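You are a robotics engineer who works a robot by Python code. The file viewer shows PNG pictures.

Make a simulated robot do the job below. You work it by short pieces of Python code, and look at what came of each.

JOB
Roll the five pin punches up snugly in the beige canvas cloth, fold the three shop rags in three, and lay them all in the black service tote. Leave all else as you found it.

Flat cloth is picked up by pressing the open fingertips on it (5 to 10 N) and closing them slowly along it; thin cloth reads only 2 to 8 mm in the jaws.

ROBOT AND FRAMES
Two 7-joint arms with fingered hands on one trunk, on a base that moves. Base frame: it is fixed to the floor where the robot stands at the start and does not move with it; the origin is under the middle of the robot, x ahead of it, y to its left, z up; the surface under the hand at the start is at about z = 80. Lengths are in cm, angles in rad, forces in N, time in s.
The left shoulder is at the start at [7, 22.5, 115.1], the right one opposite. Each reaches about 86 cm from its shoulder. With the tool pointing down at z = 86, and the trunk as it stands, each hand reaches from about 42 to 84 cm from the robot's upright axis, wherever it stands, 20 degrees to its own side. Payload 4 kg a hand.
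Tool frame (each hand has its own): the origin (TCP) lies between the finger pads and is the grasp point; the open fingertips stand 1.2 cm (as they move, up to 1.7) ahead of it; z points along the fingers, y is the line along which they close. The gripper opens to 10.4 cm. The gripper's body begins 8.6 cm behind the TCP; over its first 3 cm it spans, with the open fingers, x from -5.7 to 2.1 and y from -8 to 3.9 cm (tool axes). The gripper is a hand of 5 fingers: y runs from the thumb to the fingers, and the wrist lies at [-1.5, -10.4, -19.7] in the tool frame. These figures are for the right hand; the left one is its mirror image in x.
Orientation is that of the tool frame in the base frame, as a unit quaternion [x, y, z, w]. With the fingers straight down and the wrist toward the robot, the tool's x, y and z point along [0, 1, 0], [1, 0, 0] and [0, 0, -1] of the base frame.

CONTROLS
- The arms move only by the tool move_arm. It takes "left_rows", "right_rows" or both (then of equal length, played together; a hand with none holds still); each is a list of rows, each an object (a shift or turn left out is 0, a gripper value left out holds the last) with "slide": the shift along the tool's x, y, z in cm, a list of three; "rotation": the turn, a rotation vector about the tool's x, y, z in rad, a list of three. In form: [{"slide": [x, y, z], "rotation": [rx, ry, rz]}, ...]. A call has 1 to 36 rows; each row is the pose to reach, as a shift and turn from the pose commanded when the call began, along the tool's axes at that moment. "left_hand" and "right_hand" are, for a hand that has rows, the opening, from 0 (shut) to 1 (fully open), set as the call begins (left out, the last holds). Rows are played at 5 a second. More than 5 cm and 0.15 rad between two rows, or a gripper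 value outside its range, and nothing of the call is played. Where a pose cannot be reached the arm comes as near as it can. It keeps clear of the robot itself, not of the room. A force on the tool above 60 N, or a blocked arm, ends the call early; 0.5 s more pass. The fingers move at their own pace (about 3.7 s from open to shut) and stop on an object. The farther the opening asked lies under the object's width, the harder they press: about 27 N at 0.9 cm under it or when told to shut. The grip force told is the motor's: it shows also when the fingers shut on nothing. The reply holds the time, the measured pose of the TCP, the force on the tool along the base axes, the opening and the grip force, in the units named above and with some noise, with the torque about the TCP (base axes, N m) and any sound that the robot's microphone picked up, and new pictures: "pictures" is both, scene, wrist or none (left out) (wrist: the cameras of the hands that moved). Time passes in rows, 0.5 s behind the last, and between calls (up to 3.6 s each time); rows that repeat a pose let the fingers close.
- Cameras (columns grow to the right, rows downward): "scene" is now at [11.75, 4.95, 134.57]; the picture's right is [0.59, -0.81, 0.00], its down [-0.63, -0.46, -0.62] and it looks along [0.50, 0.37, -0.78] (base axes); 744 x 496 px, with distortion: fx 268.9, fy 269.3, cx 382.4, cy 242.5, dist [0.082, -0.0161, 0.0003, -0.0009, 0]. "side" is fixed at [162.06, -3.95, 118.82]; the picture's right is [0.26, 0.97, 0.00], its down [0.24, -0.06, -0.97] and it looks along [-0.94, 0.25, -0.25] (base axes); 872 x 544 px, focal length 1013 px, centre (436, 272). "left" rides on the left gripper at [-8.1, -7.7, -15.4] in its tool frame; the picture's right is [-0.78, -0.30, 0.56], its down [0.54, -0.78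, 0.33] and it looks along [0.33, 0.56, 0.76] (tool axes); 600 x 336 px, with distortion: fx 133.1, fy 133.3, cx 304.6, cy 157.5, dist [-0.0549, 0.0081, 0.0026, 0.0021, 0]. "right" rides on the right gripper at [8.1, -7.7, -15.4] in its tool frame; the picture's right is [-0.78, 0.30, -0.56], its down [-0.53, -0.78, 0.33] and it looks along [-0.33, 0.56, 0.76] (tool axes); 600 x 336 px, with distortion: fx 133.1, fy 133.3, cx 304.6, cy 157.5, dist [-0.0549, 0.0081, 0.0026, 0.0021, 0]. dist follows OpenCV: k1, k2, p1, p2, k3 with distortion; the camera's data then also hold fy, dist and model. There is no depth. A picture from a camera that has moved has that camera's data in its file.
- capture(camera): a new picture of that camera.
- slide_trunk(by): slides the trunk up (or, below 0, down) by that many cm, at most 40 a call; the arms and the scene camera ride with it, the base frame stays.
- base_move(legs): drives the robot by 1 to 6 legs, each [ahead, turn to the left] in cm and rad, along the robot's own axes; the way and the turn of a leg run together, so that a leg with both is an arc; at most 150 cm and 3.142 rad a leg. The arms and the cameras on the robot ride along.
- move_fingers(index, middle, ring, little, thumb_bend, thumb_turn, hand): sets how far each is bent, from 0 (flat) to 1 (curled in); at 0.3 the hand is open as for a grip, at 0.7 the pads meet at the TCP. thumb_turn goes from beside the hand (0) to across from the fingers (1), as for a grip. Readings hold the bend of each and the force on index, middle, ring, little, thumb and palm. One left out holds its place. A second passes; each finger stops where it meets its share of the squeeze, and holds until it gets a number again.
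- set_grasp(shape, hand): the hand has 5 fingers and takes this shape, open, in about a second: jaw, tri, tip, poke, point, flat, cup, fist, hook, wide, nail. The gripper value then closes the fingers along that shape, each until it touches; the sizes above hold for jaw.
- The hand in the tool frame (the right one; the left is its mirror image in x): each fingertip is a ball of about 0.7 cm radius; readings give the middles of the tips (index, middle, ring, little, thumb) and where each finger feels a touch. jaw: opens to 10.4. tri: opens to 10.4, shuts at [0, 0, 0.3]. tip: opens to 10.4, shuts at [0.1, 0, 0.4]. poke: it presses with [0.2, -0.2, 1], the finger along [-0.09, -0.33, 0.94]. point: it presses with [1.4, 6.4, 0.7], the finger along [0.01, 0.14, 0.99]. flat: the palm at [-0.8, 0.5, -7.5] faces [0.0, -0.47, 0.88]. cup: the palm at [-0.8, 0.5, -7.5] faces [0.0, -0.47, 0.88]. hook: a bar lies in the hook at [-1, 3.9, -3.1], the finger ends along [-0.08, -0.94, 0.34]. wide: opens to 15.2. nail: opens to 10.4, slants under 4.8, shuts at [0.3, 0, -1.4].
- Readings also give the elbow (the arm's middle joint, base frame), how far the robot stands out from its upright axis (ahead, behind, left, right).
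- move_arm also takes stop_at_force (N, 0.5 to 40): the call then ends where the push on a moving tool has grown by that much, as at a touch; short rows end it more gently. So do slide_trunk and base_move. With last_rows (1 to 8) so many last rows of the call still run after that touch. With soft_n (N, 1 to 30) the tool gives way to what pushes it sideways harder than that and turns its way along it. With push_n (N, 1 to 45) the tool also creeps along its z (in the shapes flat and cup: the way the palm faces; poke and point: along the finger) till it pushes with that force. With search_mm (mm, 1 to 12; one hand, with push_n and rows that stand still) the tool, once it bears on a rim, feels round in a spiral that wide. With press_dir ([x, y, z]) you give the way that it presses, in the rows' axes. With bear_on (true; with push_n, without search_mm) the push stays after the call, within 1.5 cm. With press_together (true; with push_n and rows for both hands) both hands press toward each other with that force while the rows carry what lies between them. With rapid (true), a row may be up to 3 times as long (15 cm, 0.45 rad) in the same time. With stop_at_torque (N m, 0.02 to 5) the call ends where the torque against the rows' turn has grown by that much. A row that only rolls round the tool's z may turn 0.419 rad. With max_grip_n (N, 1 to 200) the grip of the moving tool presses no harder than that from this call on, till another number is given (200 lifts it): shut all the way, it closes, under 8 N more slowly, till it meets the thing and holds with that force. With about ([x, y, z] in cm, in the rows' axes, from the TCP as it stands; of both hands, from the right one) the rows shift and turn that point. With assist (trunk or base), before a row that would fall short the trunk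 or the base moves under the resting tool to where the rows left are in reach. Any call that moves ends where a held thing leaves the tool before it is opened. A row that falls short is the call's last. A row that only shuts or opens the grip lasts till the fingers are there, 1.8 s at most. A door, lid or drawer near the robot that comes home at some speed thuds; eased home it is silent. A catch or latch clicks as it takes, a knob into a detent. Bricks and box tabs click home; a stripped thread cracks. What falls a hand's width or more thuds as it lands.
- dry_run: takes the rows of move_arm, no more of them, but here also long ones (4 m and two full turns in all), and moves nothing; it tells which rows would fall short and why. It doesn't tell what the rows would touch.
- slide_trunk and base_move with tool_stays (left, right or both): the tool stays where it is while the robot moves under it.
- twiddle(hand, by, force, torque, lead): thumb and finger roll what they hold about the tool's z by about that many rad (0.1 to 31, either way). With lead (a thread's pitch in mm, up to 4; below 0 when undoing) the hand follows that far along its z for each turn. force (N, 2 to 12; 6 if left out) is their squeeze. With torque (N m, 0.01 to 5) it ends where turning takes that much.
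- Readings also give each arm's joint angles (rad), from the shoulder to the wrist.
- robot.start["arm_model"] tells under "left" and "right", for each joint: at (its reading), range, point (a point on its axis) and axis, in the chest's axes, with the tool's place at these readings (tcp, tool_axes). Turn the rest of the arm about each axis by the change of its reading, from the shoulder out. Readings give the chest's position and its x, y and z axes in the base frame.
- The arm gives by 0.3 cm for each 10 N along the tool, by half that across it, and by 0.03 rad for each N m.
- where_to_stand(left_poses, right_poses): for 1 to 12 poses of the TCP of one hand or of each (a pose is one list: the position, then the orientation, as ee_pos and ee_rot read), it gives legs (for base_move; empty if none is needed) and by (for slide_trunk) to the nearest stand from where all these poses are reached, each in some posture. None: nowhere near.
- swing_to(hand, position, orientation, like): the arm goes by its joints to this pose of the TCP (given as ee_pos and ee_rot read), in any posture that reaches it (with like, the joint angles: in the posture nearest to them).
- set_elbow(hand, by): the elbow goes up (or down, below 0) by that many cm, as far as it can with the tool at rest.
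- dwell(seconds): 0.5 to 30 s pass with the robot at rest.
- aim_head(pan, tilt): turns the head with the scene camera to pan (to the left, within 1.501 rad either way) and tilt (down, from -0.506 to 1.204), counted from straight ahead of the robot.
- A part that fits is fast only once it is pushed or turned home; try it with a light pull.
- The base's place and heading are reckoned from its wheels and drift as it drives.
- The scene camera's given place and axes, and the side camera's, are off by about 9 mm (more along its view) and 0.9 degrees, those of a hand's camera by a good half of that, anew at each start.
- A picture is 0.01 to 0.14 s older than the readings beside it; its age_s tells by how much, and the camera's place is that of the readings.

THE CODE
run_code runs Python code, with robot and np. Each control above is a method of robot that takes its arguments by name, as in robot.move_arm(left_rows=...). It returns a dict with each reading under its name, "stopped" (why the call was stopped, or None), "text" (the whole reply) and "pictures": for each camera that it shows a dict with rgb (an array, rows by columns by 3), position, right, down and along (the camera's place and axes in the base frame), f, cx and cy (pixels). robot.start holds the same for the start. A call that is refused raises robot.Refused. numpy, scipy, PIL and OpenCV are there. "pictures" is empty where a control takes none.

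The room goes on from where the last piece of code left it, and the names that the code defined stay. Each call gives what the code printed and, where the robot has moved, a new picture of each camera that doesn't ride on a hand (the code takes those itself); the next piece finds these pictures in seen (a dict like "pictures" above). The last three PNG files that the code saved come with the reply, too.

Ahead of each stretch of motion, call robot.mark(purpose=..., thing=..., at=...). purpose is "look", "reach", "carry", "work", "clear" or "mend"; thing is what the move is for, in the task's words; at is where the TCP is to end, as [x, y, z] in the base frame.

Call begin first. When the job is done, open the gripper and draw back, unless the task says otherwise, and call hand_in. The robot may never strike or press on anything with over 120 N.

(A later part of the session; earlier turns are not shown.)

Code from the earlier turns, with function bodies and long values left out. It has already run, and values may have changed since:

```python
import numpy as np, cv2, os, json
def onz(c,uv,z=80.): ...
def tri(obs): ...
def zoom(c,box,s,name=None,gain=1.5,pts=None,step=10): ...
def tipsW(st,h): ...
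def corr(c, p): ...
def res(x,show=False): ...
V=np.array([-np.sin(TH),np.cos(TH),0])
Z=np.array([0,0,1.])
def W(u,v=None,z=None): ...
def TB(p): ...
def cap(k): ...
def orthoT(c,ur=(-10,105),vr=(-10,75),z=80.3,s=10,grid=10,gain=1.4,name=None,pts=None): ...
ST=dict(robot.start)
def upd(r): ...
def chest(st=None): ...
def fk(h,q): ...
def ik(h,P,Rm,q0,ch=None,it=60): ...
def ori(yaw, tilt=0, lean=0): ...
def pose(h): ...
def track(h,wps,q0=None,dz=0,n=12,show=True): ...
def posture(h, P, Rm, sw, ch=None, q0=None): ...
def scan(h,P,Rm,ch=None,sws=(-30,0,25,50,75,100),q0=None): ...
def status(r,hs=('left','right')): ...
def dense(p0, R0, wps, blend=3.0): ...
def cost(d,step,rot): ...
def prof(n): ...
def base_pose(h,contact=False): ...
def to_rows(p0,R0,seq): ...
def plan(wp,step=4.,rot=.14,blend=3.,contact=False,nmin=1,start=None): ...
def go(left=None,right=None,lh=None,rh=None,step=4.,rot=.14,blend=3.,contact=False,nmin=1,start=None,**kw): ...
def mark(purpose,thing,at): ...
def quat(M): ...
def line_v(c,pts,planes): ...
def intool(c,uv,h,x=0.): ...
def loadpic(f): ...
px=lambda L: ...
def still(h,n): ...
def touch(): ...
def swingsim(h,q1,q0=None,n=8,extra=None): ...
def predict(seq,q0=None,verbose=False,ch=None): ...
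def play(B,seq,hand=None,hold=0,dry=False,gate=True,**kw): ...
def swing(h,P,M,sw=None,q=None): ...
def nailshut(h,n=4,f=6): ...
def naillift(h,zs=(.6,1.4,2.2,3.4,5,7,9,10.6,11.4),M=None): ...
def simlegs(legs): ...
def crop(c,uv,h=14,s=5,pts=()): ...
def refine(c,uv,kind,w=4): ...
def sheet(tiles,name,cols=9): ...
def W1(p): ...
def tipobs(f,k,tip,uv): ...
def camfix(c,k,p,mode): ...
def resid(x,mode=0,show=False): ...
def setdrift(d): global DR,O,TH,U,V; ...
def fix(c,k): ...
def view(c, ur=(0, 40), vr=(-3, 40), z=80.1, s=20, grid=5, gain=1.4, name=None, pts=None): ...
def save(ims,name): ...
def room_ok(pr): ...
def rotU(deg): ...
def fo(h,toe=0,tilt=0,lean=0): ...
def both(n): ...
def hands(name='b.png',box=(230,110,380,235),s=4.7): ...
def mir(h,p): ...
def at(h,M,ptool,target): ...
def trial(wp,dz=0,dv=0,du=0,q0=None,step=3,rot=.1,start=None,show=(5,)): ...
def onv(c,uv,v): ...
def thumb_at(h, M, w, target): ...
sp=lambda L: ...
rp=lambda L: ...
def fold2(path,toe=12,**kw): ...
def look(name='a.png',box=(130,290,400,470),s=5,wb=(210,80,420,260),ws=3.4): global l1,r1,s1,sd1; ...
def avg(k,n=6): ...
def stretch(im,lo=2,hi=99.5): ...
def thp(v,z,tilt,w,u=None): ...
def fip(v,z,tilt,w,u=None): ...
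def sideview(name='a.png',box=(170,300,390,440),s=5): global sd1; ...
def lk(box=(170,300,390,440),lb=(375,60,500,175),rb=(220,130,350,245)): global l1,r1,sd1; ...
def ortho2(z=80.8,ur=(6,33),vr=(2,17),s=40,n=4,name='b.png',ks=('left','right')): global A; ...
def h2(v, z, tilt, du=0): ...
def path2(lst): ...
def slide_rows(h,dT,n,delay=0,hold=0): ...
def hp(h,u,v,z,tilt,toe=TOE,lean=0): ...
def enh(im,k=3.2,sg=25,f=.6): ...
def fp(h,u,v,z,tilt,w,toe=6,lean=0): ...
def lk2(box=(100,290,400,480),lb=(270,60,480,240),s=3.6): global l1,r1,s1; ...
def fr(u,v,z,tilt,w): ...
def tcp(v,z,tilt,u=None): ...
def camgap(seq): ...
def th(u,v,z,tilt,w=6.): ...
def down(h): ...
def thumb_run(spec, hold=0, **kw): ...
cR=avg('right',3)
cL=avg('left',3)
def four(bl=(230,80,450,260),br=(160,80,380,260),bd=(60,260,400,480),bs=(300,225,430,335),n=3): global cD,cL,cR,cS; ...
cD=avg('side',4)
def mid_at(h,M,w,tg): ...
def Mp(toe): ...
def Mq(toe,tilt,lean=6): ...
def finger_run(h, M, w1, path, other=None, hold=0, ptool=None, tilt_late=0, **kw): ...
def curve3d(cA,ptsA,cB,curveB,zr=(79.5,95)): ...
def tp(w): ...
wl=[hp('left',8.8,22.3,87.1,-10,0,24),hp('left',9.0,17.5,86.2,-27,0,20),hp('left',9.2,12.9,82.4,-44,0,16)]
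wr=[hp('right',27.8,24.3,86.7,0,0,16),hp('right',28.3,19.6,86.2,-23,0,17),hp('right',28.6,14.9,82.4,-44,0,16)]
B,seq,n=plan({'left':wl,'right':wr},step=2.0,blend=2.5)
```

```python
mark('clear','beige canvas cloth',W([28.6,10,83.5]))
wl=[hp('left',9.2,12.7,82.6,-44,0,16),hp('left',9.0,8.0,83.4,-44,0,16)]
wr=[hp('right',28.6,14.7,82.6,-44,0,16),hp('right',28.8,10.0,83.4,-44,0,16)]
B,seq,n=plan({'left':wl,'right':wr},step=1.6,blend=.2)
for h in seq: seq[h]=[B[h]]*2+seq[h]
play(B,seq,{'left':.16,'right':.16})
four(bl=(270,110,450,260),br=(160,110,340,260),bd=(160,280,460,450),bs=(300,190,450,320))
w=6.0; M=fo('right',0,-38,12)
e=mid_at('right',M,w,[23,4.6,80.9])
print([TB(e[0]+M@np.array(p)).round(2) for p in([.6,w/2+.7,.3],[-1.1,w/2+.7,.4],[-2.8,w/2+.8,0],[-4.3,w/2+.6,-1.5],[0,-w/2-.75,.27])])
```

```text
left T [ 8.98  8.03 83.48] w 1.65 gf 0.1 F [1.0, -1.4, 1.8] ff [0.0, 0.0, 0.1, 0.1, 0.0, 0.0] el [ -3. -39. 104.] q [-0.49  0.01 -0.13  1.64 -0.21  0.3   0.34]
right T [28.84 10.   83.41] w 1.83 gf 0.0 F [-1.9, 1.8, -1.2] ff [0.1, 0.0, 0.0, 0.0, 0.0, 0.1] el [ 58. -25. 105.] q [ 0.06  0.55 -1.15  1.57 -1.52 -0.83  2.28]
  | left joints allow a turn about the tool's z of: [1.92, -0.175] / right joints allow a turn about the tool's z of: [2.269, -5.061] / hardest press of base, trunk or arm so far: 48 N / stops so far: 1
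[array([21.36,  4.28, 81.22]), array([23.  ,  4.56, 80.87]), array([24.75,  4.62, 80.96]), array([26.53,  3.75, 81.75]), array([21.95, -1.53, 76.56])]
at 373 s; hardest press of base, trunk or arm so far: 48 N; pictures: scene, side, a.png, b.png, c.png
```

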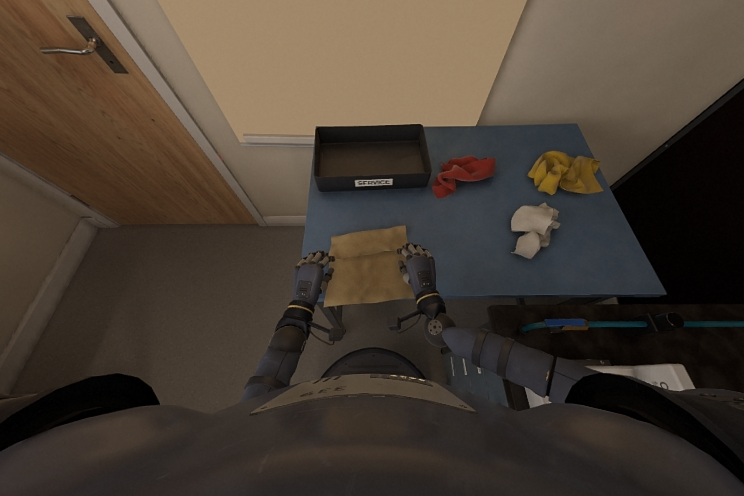

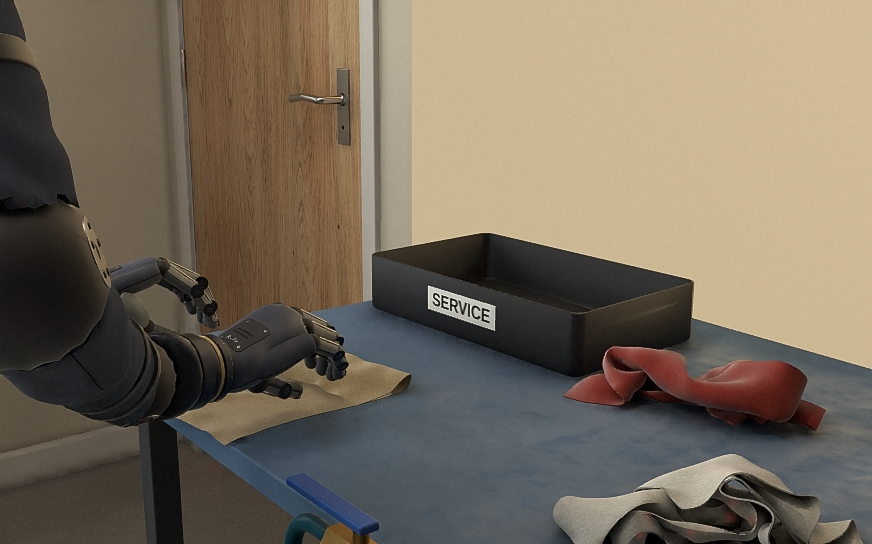

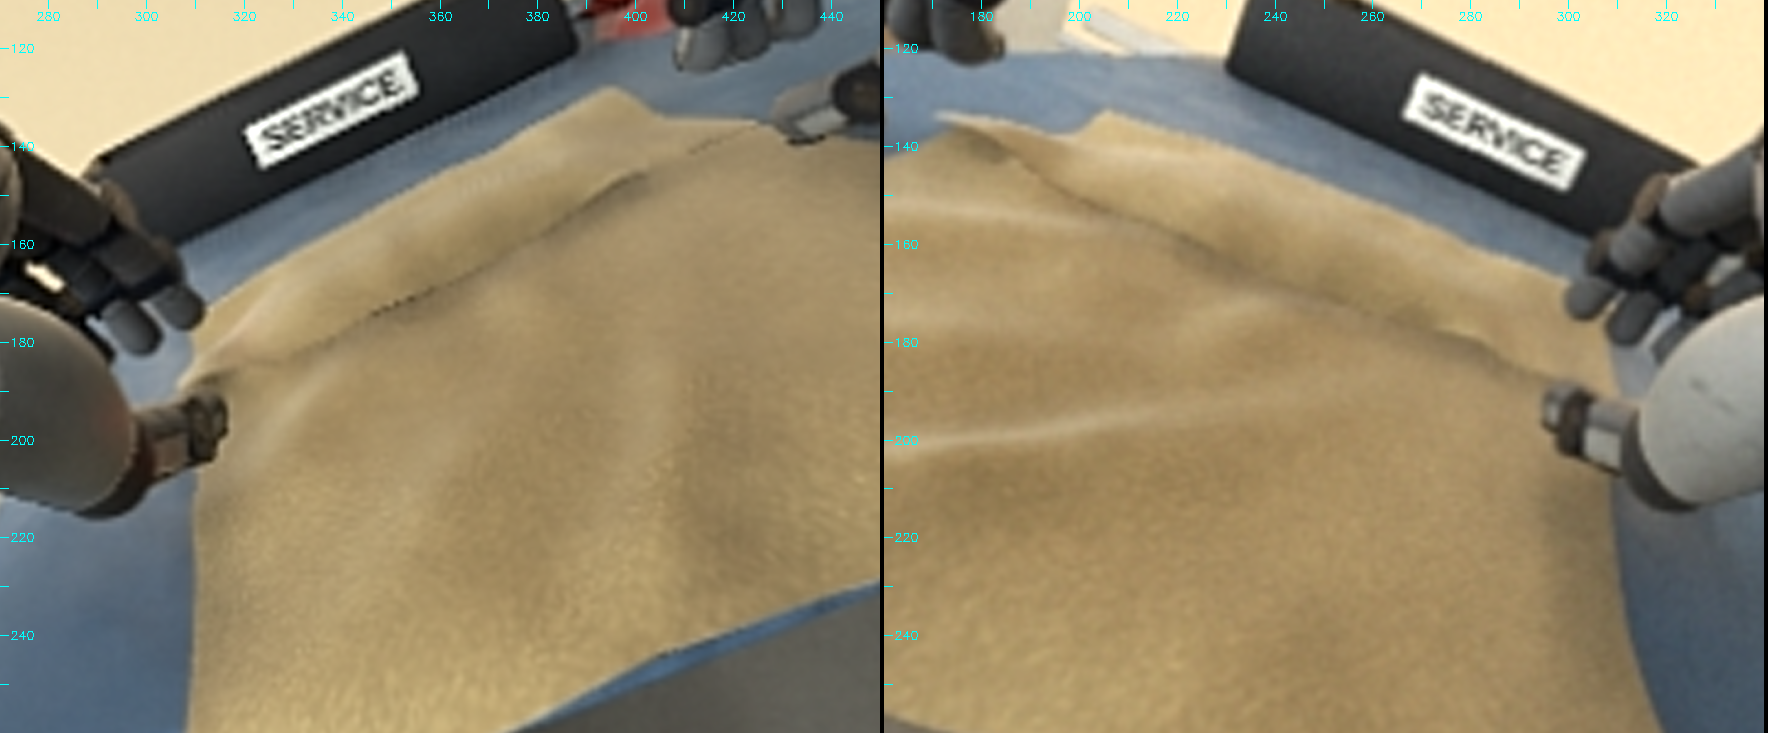

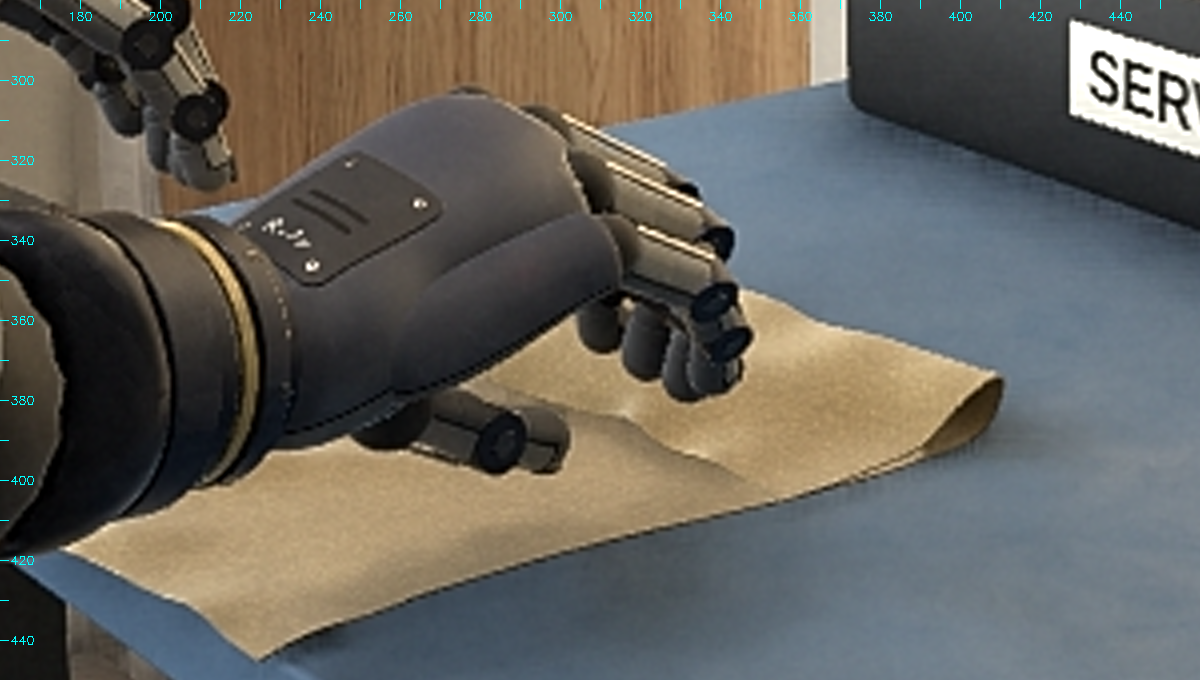

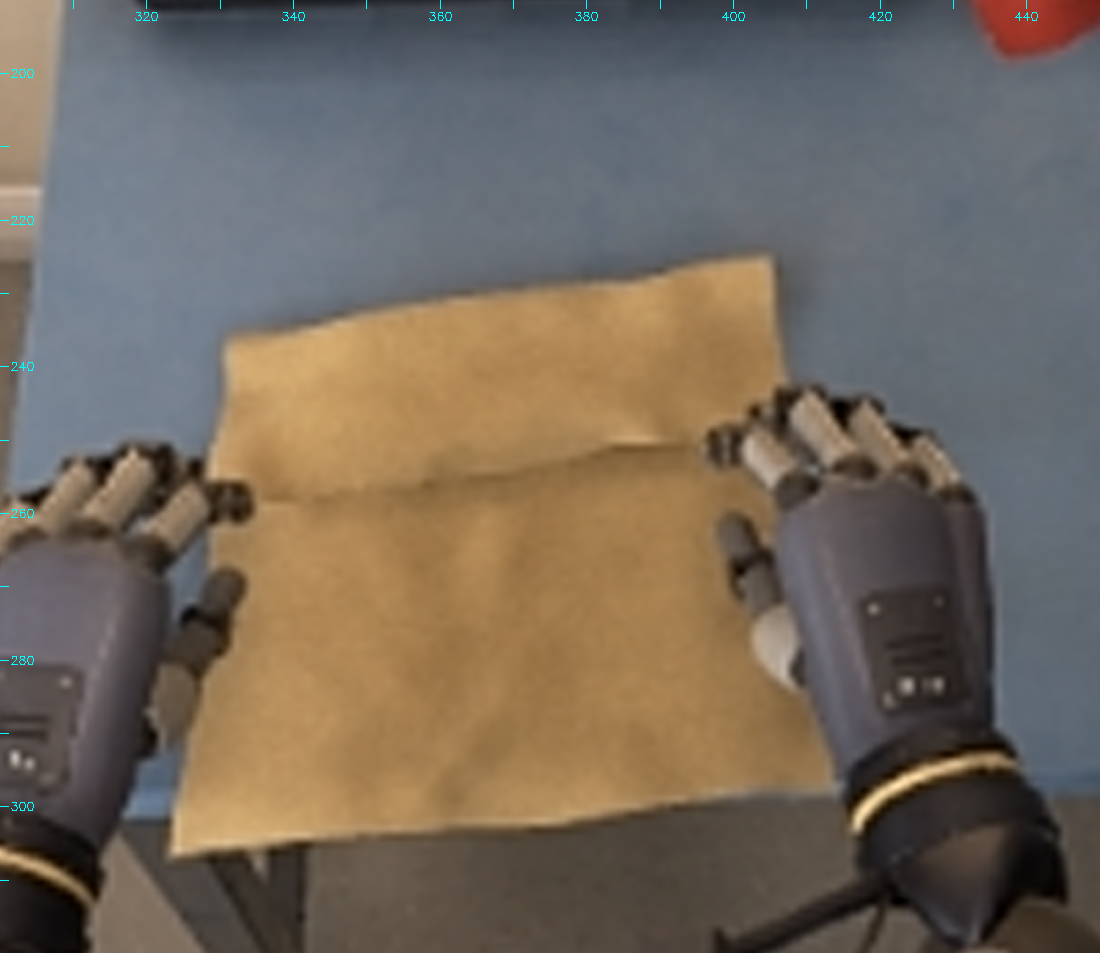

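```python
w=6.4; M=fo('right',0,-38,12)
wr=[hp('right',28,4,85.2,-43,0,15),thumb_at('right',M,w,[24,-4.6,81.3]),thumb_at('right',M,w,[22.6,-4.4,77.6]),mid_at('right',M,w,[23.2,4.7,81.05])]
ML=fo('left',0,-52,14)
wl=[hp('left',7.5,2,85,-45,0,16),thumb_at('left',ML,4.6,[4.5,-6,81]),thumb_at('left',ML,4.6,[4.0,-6,77])]
B,seq,n=plan({'left':wl,'right':wr},step=2.6,blend=1.5); print(n,camgap(seq).round(1))
ws=[min(w,1.8+.56*(i+1)) for i in range(n)]
print([TB(p+Mm@[0,-(wi/2+.75),.27]).round(1).tolist() for (p,Mm),wi in zip(seq['right'],ws)])
play(B,seq,dry=True)
```

```text
9 [12.9 13.  12.8 12.  11.4 10.9 11.1 11.8 12.4]
[[28.6, 7.4, 82.3], [28.2, 4.8, 82.8], [27.7, 2.2, 83.2], [26.3, -0.2, 82.7], [24.9, -2.5, 82.1], [23.6, -4.0, 80.6], [22.7, -3.9, 78.1], [22.3, -2.6, 76.9], [22.2, -1.7, 76.5]]
 pred left n 9 err 0.0 margin 0.39 q [-0.68  0.02 -0.03  1.42 -0.18  0.84  0.27] elbow end [ -4. -45. 107.] min [ -4. -47. 105.] max [ -3. -40. 109.]
 pred right n 9 err 0.0 margin 0.75 q [-0.08  0.38 -1.21  1.51 -1.51 -0.96  2.11] elbow end [ 53. -29. 103.] min [ 53. -31. 103.] max [ 59. -26. 106.]
 dry: None | every row is in reach
at 373 s; hardest press of base, trunk or arm so far: 48 N; pictures: scene, side
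```

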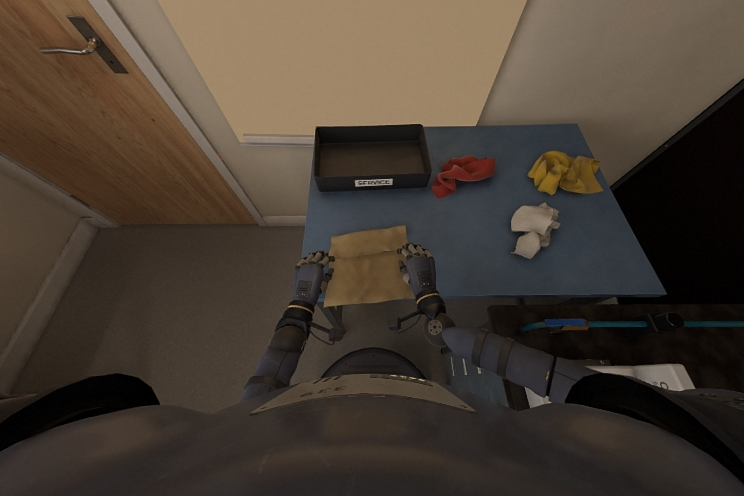

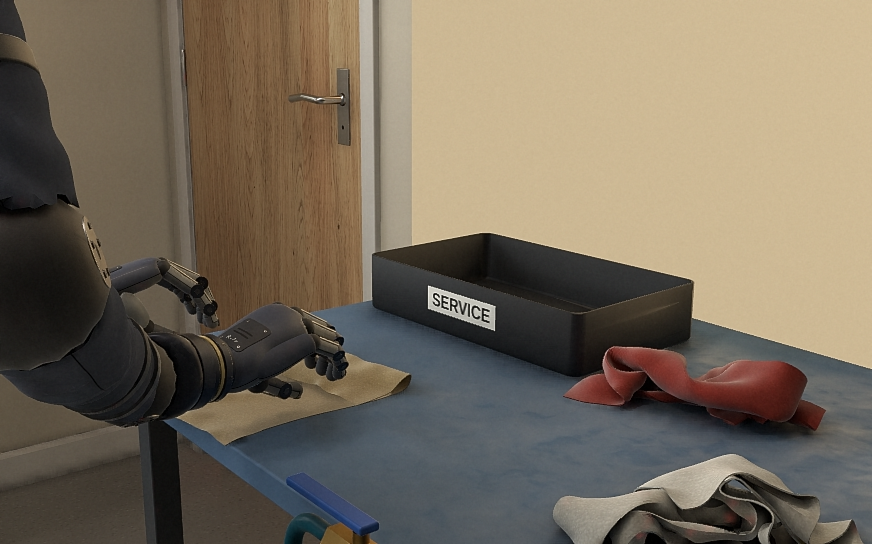

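```python
mark('reach','beige canvas cloth',wr[-1][0])
play(B,seq,{'left':4.6/10.4,'right':w/10.4})
print(TB(tipsW(ST,'right')).round(2))
mark('work','beige canvas cloth',wr[-1][0]-V*3.1)
r=robot.move_arm(**still('right',4),push_n=8,press_dir=down('right'),bear_on=True); status(r,('right',))
print(TB(tipsW(ST,'right')).round(2))
r=robot.move_arm(right_rows=slide_rows('right',[0,-3.2,0],7),push_n=8,press_dir=down('right')); status(r,('right',))
print(TB(tipsW(ST,'right')).round(2))
four(bl=(270,80,480,260),br=(160,100,360,260),bd=(60,280,460,490),bs=(300,200,450,330))
```

```text
left T [ 3.87 -4.35 79.51] w 4.41 gf 0.2 F [3.0, -1.3, -0.2] ff [0.1, 0.1, 0.0, 0.0, 0.0, 0.1] el [ -4. -45. 107.] q [-0.68  0.04 -0.05  1.42 -0.14  0.84  0.24]
right T [22.23  1.2  79.06] w 6.26 gf 0.0 F [-1.5, 0.3, 0.8] ff [0.0, 0.1, 0.0, 0.1, 0.0, 0.0] el [ 53. -29. 103.] q [-0.08  0.38 -1.22  1.5  -1.51 -0.97  2.12]
  | left joints allow a turn about the tool's z of: [1.92, -0.524] / right joints allow a turn about the tool's z of: [1.571, -5.585] / hardest press of base, trunk or arm so far: 48 N / stops so far: 1
[[21.5   4.45 81.28]
 [23.28  4.63 81.11]
 [24.92  4.62 81.  ]
 [26.57  4.24 81.72]
 [22.12 -1.77 76.46]]
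right T [22.18  1.2  78.59] w 6.32 gf 0.1 F [-1.0, 0.8, 5.4] ff [0.1, 0.0, 0.0, 0.1, 0.0, 0.0] el [ 53. -29. 103.] q [-0.07  0.37 -1.23  1.48 -1.52 -0.98  2.14]
  | right joints allow a turn about the tool's z of: [1.571, -2.443] / hardest press of base, trunk or arm so far: 48 N / stops so far: 1
[[21.46  4.44 80.82]
 [23.13  4.68 80.59]
 [24.86  4.65 80.63]
 [26.53  4.24 81.26]
 [22.08 -1.75 75.97]]
right T [22.14 -1.69 78.46] w 6.47 gf 0.2 F [-1.9, 3.5, 9.9] ff [0.1, 0.2, 0.2, 0.0, 0.0, 0.1] el [ 53. -30. 103.] q [-0.12  0.38 -1.25  1.48 -1.58 -1.03  2.16]
  | right joints allow a turn about the tool's z of: [1.745, -5.585] / hardest press of base, trunk or arm so far: 48 N / stops so far: 1
[[21.41  1.53 80.73]
 [23.16  1.97 80.6 ]
 [24.81  1.74 80.55]
 [26.48  1.32 81.17]
 [22.05 -4.61 75.81]]
at 379 s; hardest press of base, trunk or arm so far: 48 N; pictures: scene, side, a.png, b.png, c.png
```

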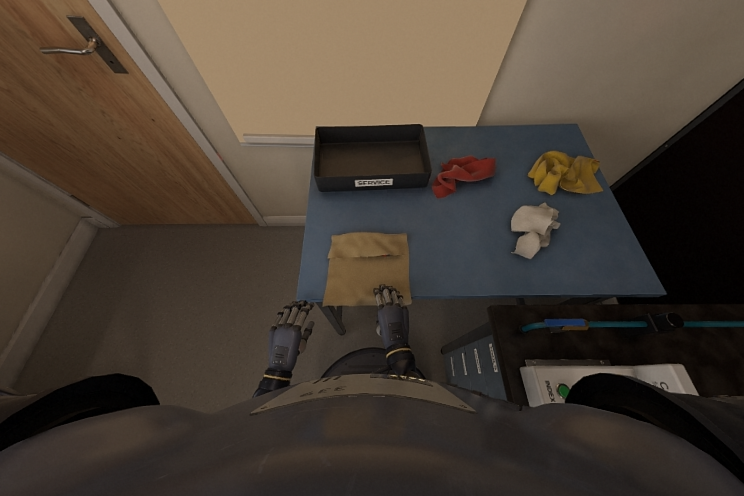

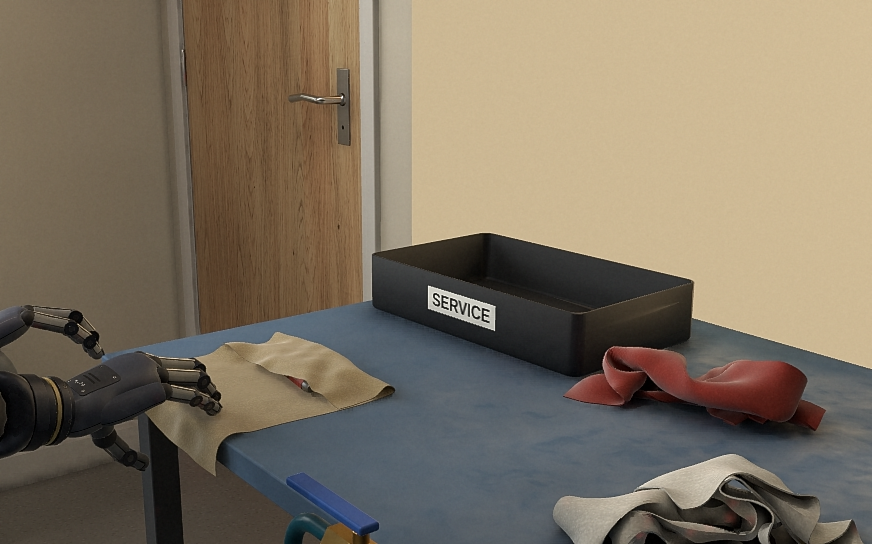

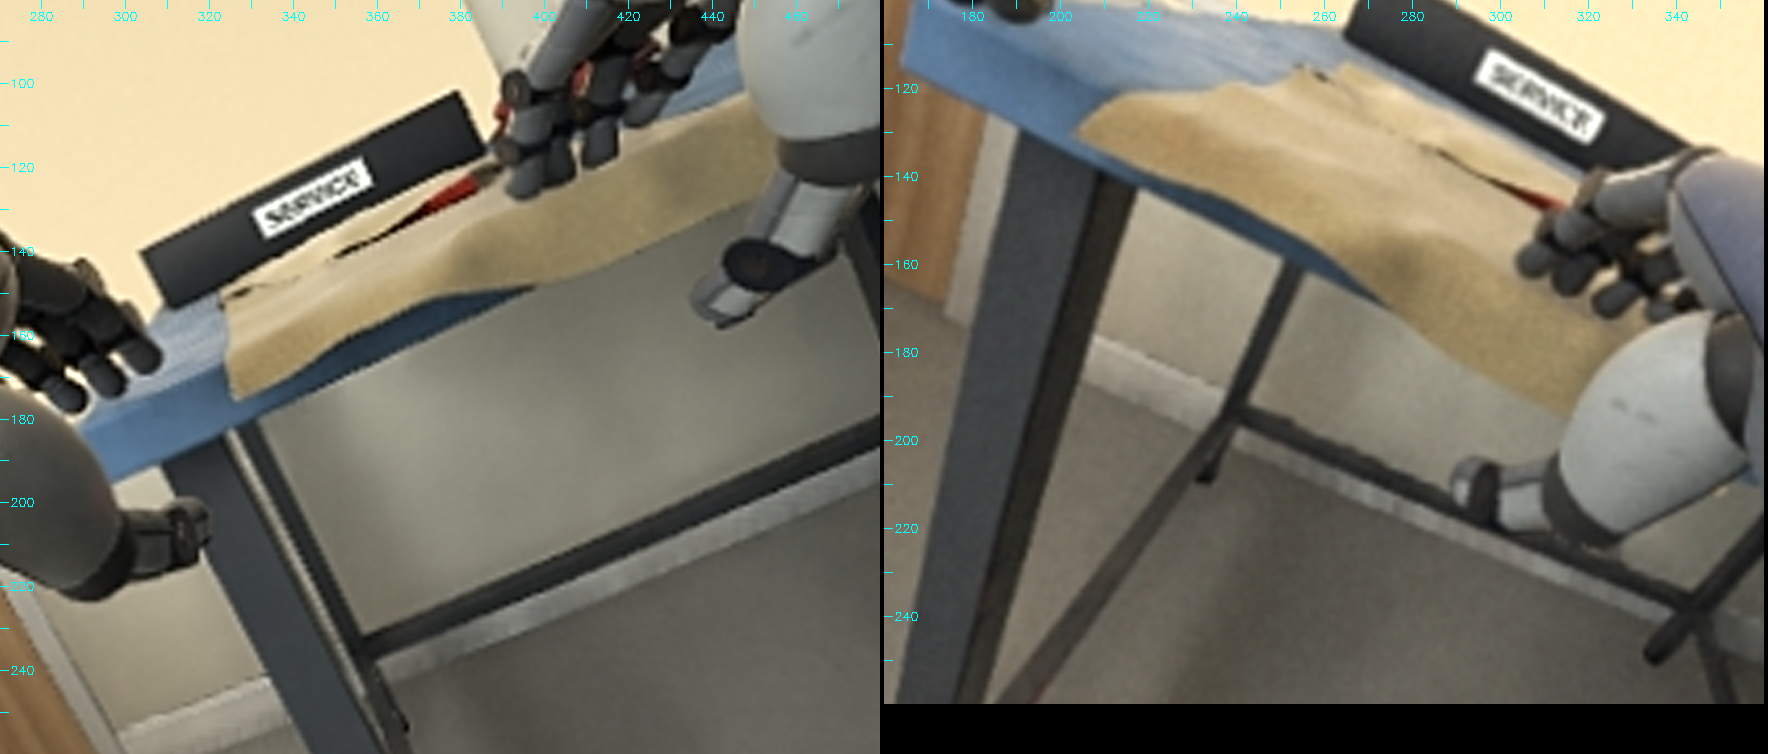

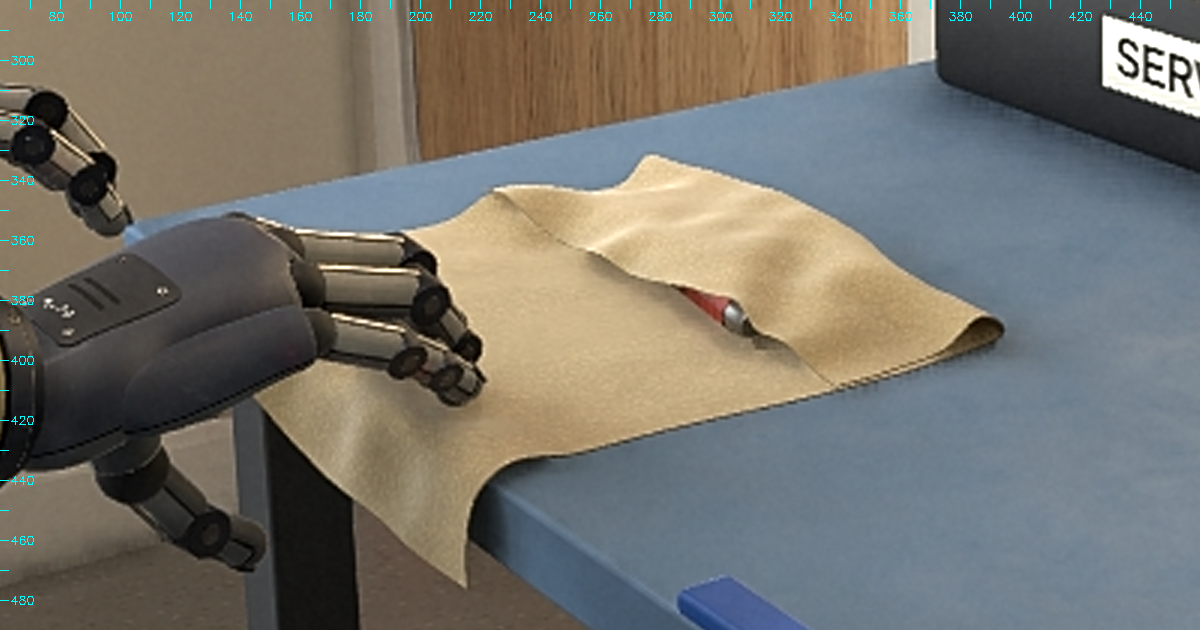

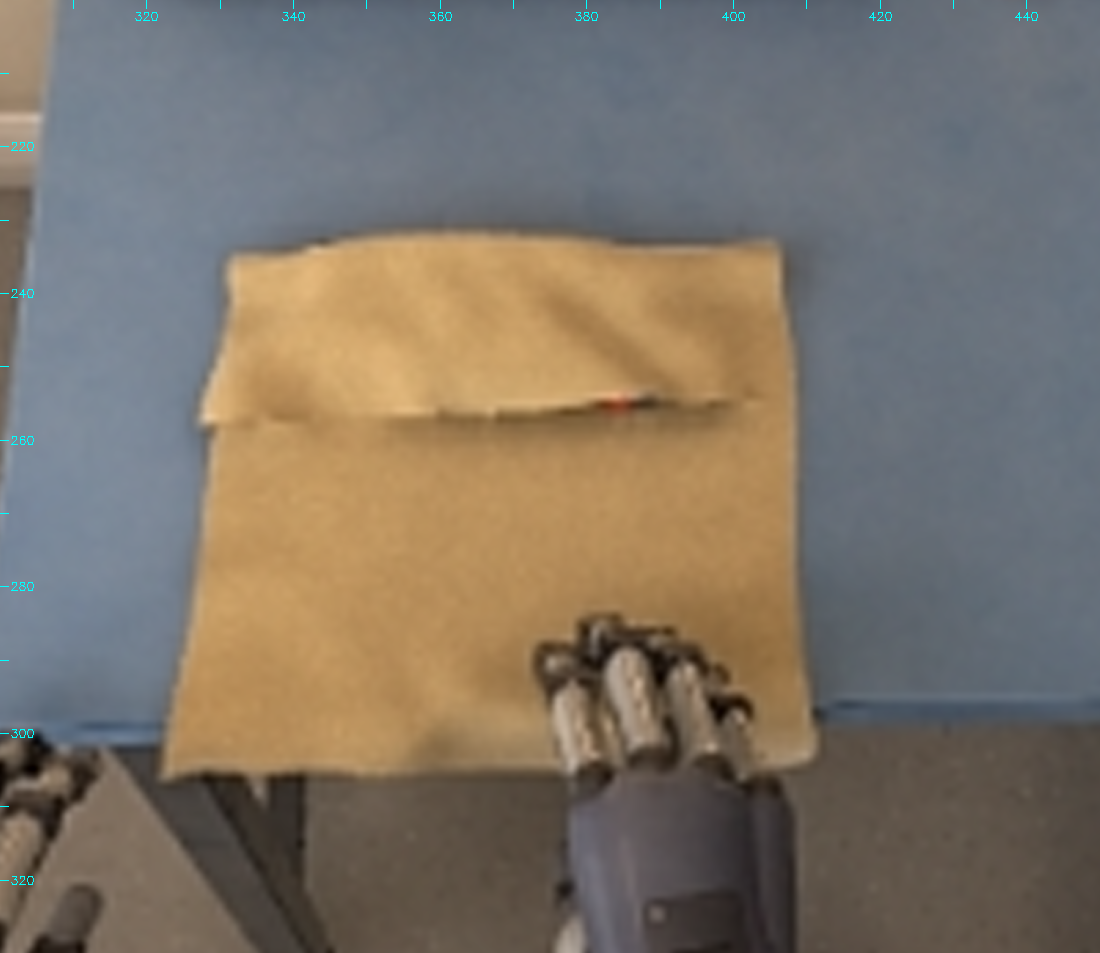

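```python
cS=avg('scene',8); view(cS,(2,38),(-4,24),80.9,34,1,1.7,'a.png')
print('head',TB(onz(cD,[(306,387)],80.65)).round(2), TB(tri([(cD,(296,381.5)),(cS,(384.5,255.3))])[0]).round(2))
print('flap cornerR',TB(onz(cD,[(338,409)],80.2)).round(2),'foldR',TB(tri([(cD,(392,388)),(cS,(406.3,233))])[0]).round(2),'foldL',TB(tri([(cD,(277,331)),(cS,(331.3,235))])[0]).round(2),'flapL',TB(tri([(cD,(225,342.5)),(cS,(327.5,257.8))])[0]).round(2))
print('NL',TB(tri([(cL,(325.3,175.3)),(cR,(203.5,130.3)),(cS,(322,306.3))])[0]).round(2),'NR',TB(tri([(cD,(215.5,475.5)),(cS,(411,303))])[0]).round(2))
print(curve3d(cS,[(340,257.3),(350,257.2),(360,256.3),(370,256.3),(380,255),(390,254.5),(398,254.7)],cD,[(225,342.5),(240,356),(256,363.5),(272,371.5),(286,375.3),(302,378.5),(310,390),(325,398),(338,409)],(80,83)))
```

```text
head [[24.96 12.45 80.65]] [24.09 11.93 81.2 ]
flap cornerR [[31.19 12.39 80.2 ]] foldR [31.   19.41 80.87] foldL [ 8.3  18.68 81.47] flapL [ 7.69 11.74 81.09]
NL [ 6.84 -1.57 78.71] NR [31.36 -1.1  77.06]
[[11.1 12.  80.4  0.2]
 [14.1 11.9 80.5  0.1]
 [17.  12.2 80.4  0. ]
 [19.9 12.  80.8  0.1]
 [22.8 12.2 81.2  0.2]
 [25.8 12.7 80.4  0.2]
 [28.2 12.5 80.5  0.2]]
at 379 s; hardest press of base, trunk or arm so far: 48 N; pictures: a.png
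```

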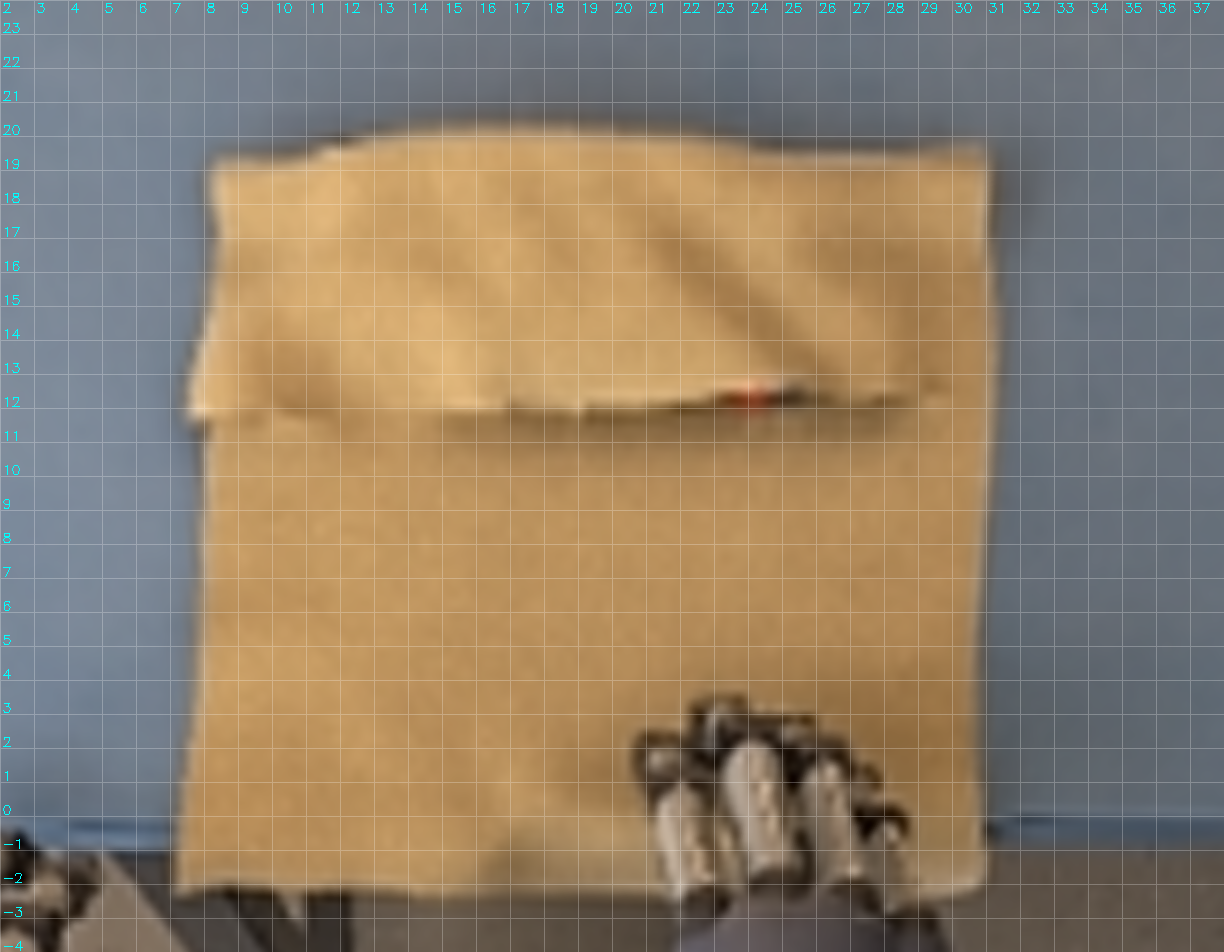

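```python
w=5.2; MR=fo('right',0,-58,13); ML=fo('left',0,-58,13)
wr=[(pose('right')[0]+Z*1.3-V*.3,pose('right')[1]),thumb_at('right',MR,w,[28.8,-4.2,76.2]),thumb_at('right',MR,w,[29.1,-0.4,75.8])]
wl=[thumb_at('left',ML,w,[8.8,-4.5,76.4]),thumb_at('left',ML,w,[9.1,-0.95,76.3])]
B,seq,n=plan({'left':wl,'right':wr},step=2.2,blend=1.2,nmin=9); print(n,camgap(seq).round(1))
print([TB(p+Mm@[-1.1,(w/2+.75),.4]).round(1).tolist() for (p,Mm) in seq['right']])
play(B,seq,dry=True)
assert camgap(seq).min()>9
mark('reach','beige canvas cloth',wr[-1][0])
play(B,seq,{'left':w/10.4,'right':w/10.4})
print(TB(tipsW(ST,'left')).round(2)); print(TB(tipsW(ST,'right')).round(2))
four(bl=(270,130,400,240),br=(210,130,340,240),bd=(60,280,460,520),bs=(300,200,450,330))
```

```text
9 [10.4 10.1 10.  10.1 10.4 11.2 11.2 11.3 11.3]
[[23.1, 1.1, 80.9], [24.3, 0.8, 81.5], [25.8, 0.5, 81.5], [27.2, 0.2, 81.6], [28.7, -0.1, 81.6], [29.8, 0.4, 81.6], [30.0, 1.8, 81.5], [30.1, 2.9, 81.3], [30.1, 3.5, 81.3]]
 pred left n 9 err 0.0 margin 0.33 q [-0.52 -0.07 -0.07  1.25 -0.17  0.93  0.14] elbow end [ -0. -40. 105.] min [ -4. -45. 105.] max [ -0. -40. 107.]
 pred right n 9 err 0.0 margin 0.43 q [-0.03  0.42 -1.31  1.2  -1.91 -1.28  2.57] elbow end [ 54. -28. 103.] min [ 53. -31. 103.] max [ 55. -28. 104.]
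 dry: None | every row is in reach
left T [ 9.06  0.66 79.37] w 5.02 gf 0.1 F [2.8, -1.0, 1.6] ff [0.0, 0.1, 0.1, 0.0, 0.0, 0.0] el [ -2. -40. 104.] q [-0.51 -0.01 -0.16  1.26 -0.03  0.92  0.05]
right T [29.23  0.9  78.3 ] w 5.22 gf 0.2 F [-0.5, 0.1, -0.4] ff [0.0, 0.1, 0.1, 0.0, 0.0, 0.1] el [ 54. -28. 103.] q [-0.03  0.42 -1.32  1.2  -1.9  -1.27  2.57]
  | left joints allow a turn about the tool's z of: [1.92, -0.349] / right joints allow a turn about the tool's z of: [0.873, -2.793] / hardest press of base, trunk or arm so far: 48 N / stops so far: 1
  off right 0.55 0.02
[[ 9.64  2.63 81.99]
 [ 8.12  2.91 81.81]
 [ 6.28  3.   81.76]
 [ 4.58  2.45 82.43]
 [ 9.12 -0.94 76.33]]
[[28.48  2.94 80.89]
 [30.29  3.24 80.7 ]
 [31.93  3.31 80.74]
 [33.58  2.71 81.3 ]
 [29.23 -0.67 75.28]]
at 381 s; hardest press of base, trunk or arm so far: 48 N; pictures: scene, side, a.png, b.png, c.png
```

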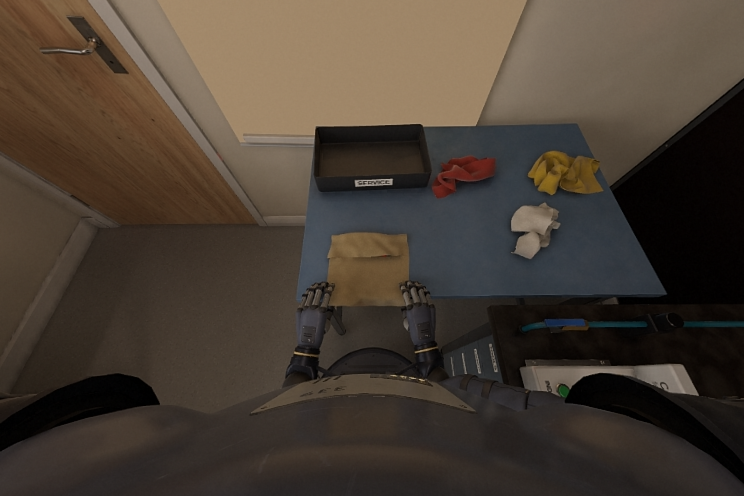

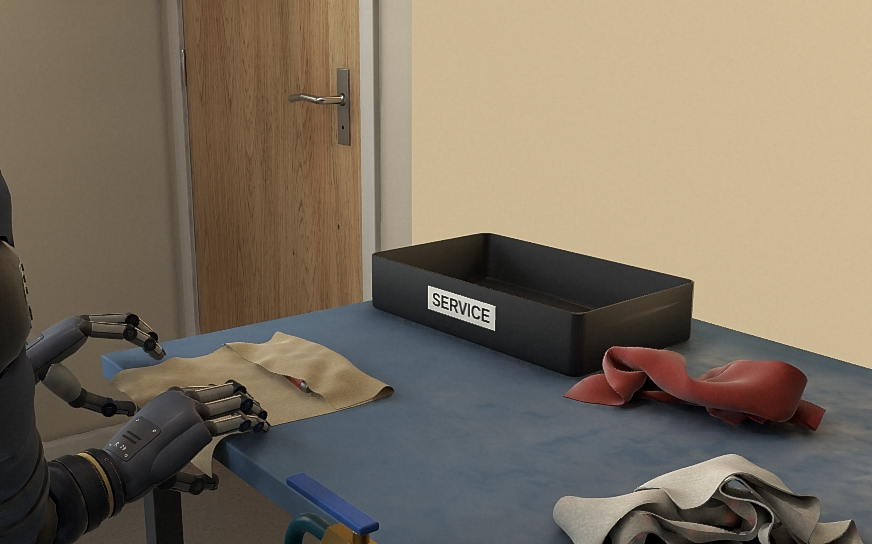

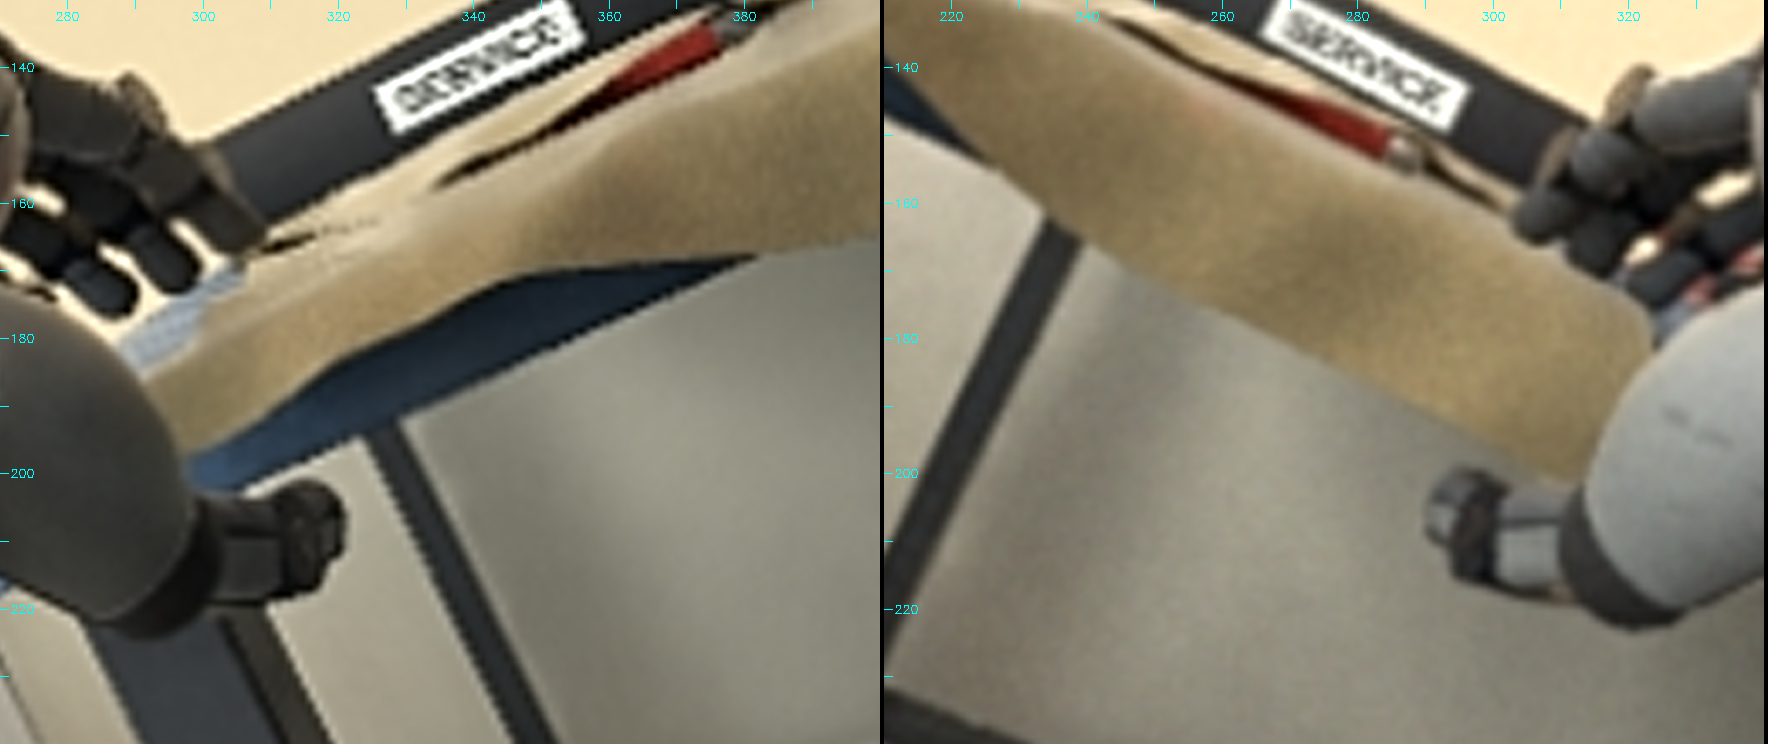

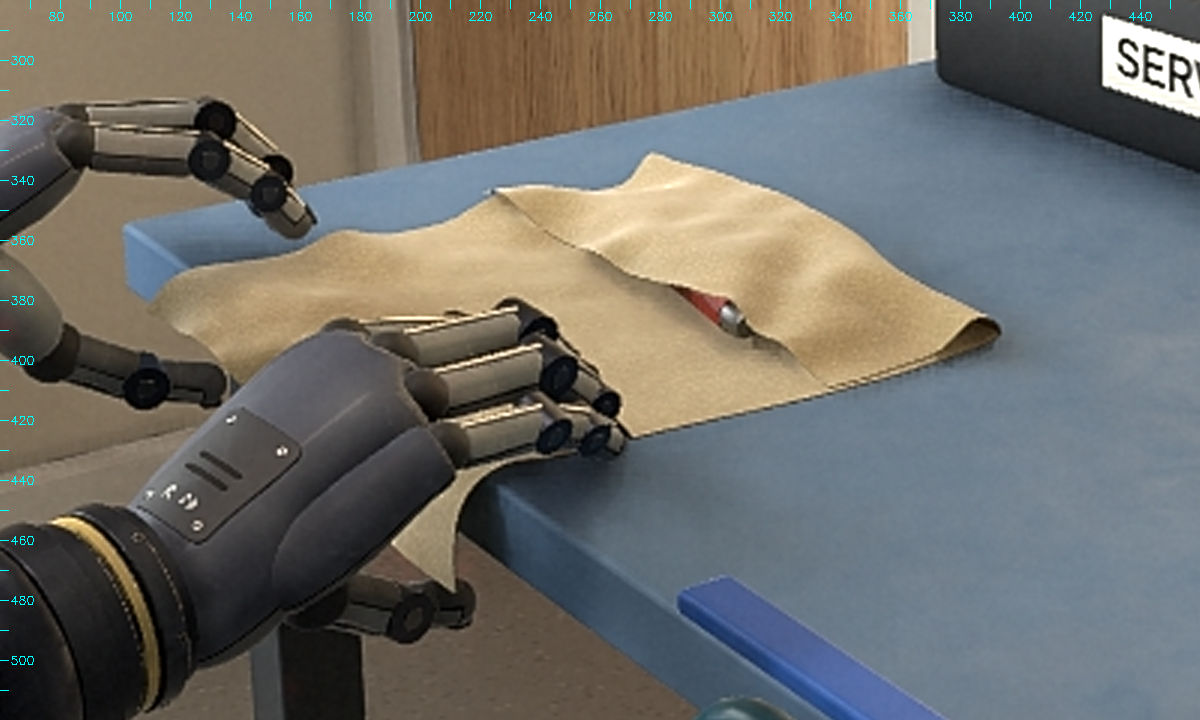

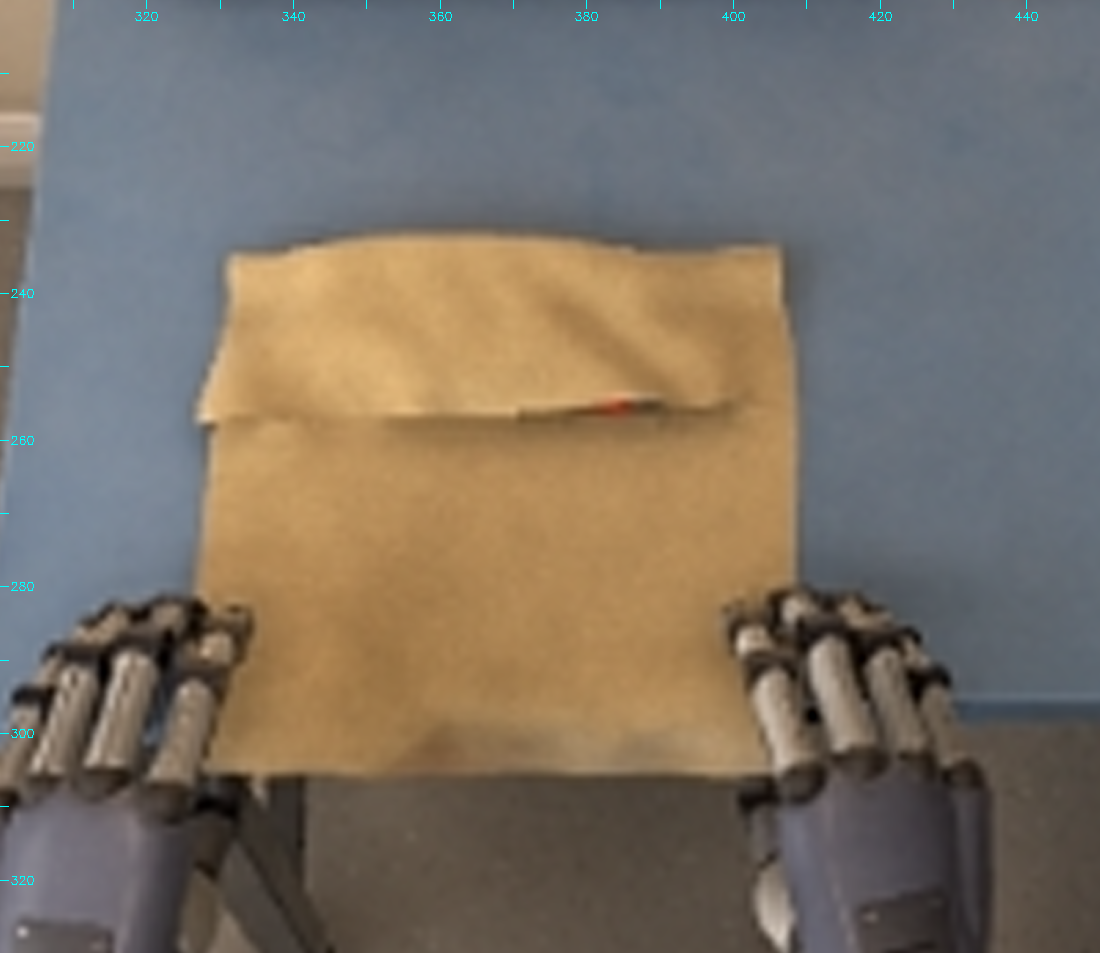

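```python
mark('reach','beige canvas cloth',W([29.1,-1,81.8]))
wr=[thumb_at('right',MR,w,[29.2,-0.7,76.0]),thumb_at('right',MR,w,[29.2,-2.0,77.6]),thumb_at('right',MR,w,[29.2,-2.0,79.3]),thumb_at('right',MR,w,[29.2,-1.5,80.0])]
wl=[thumb_at('left',ML,w,[9.1,-0.95,78.2]),thumb_at('left',ML,w,[9.1,-1.0,79.9])]
go(left=wl,right=wr,step=1.0,blend=.6)
four(bl=(270,130,400,240),br=(210,130,340,240),bd=(60,280,460,520),bs=(300,200,450,330),n=2)
```

```text
left T [ 9.07  0.54 82.83] w 5.08 gf 0.1 F [1.8, -3.1, 0.4] ff [0.0, 0.0, 0.0, 0.0, 0.1, 0.0] el [ -3. -42. 106.] q [-0.6  -0.   -0.17  1.44 -0.03  0.81  0.05]
right T [29.26 -0.03 83.01] w 5.22 gf 0.1 F [-1.2, 0.6, 0.1] ff [0.0, 0.0, 0.0, 0.0, 0.0, 0.0] el [ 57. -29. 105.] q [-0.07  0.52 -1.3   1.44 -1.88 -1.25  2.43]
  | left joints allow a turn about the tool's z of: [1.92, -0.349] / right joints allow a turn about the tool's z of: [2.443, -2.618] / hardest press of base, trunk or arm so far: 48 N / stops so far: 1
at 383 s; hardest press of base, trunk or arm so far: 48 N; pictures: scene, side, a.png, b.png, c.png
```

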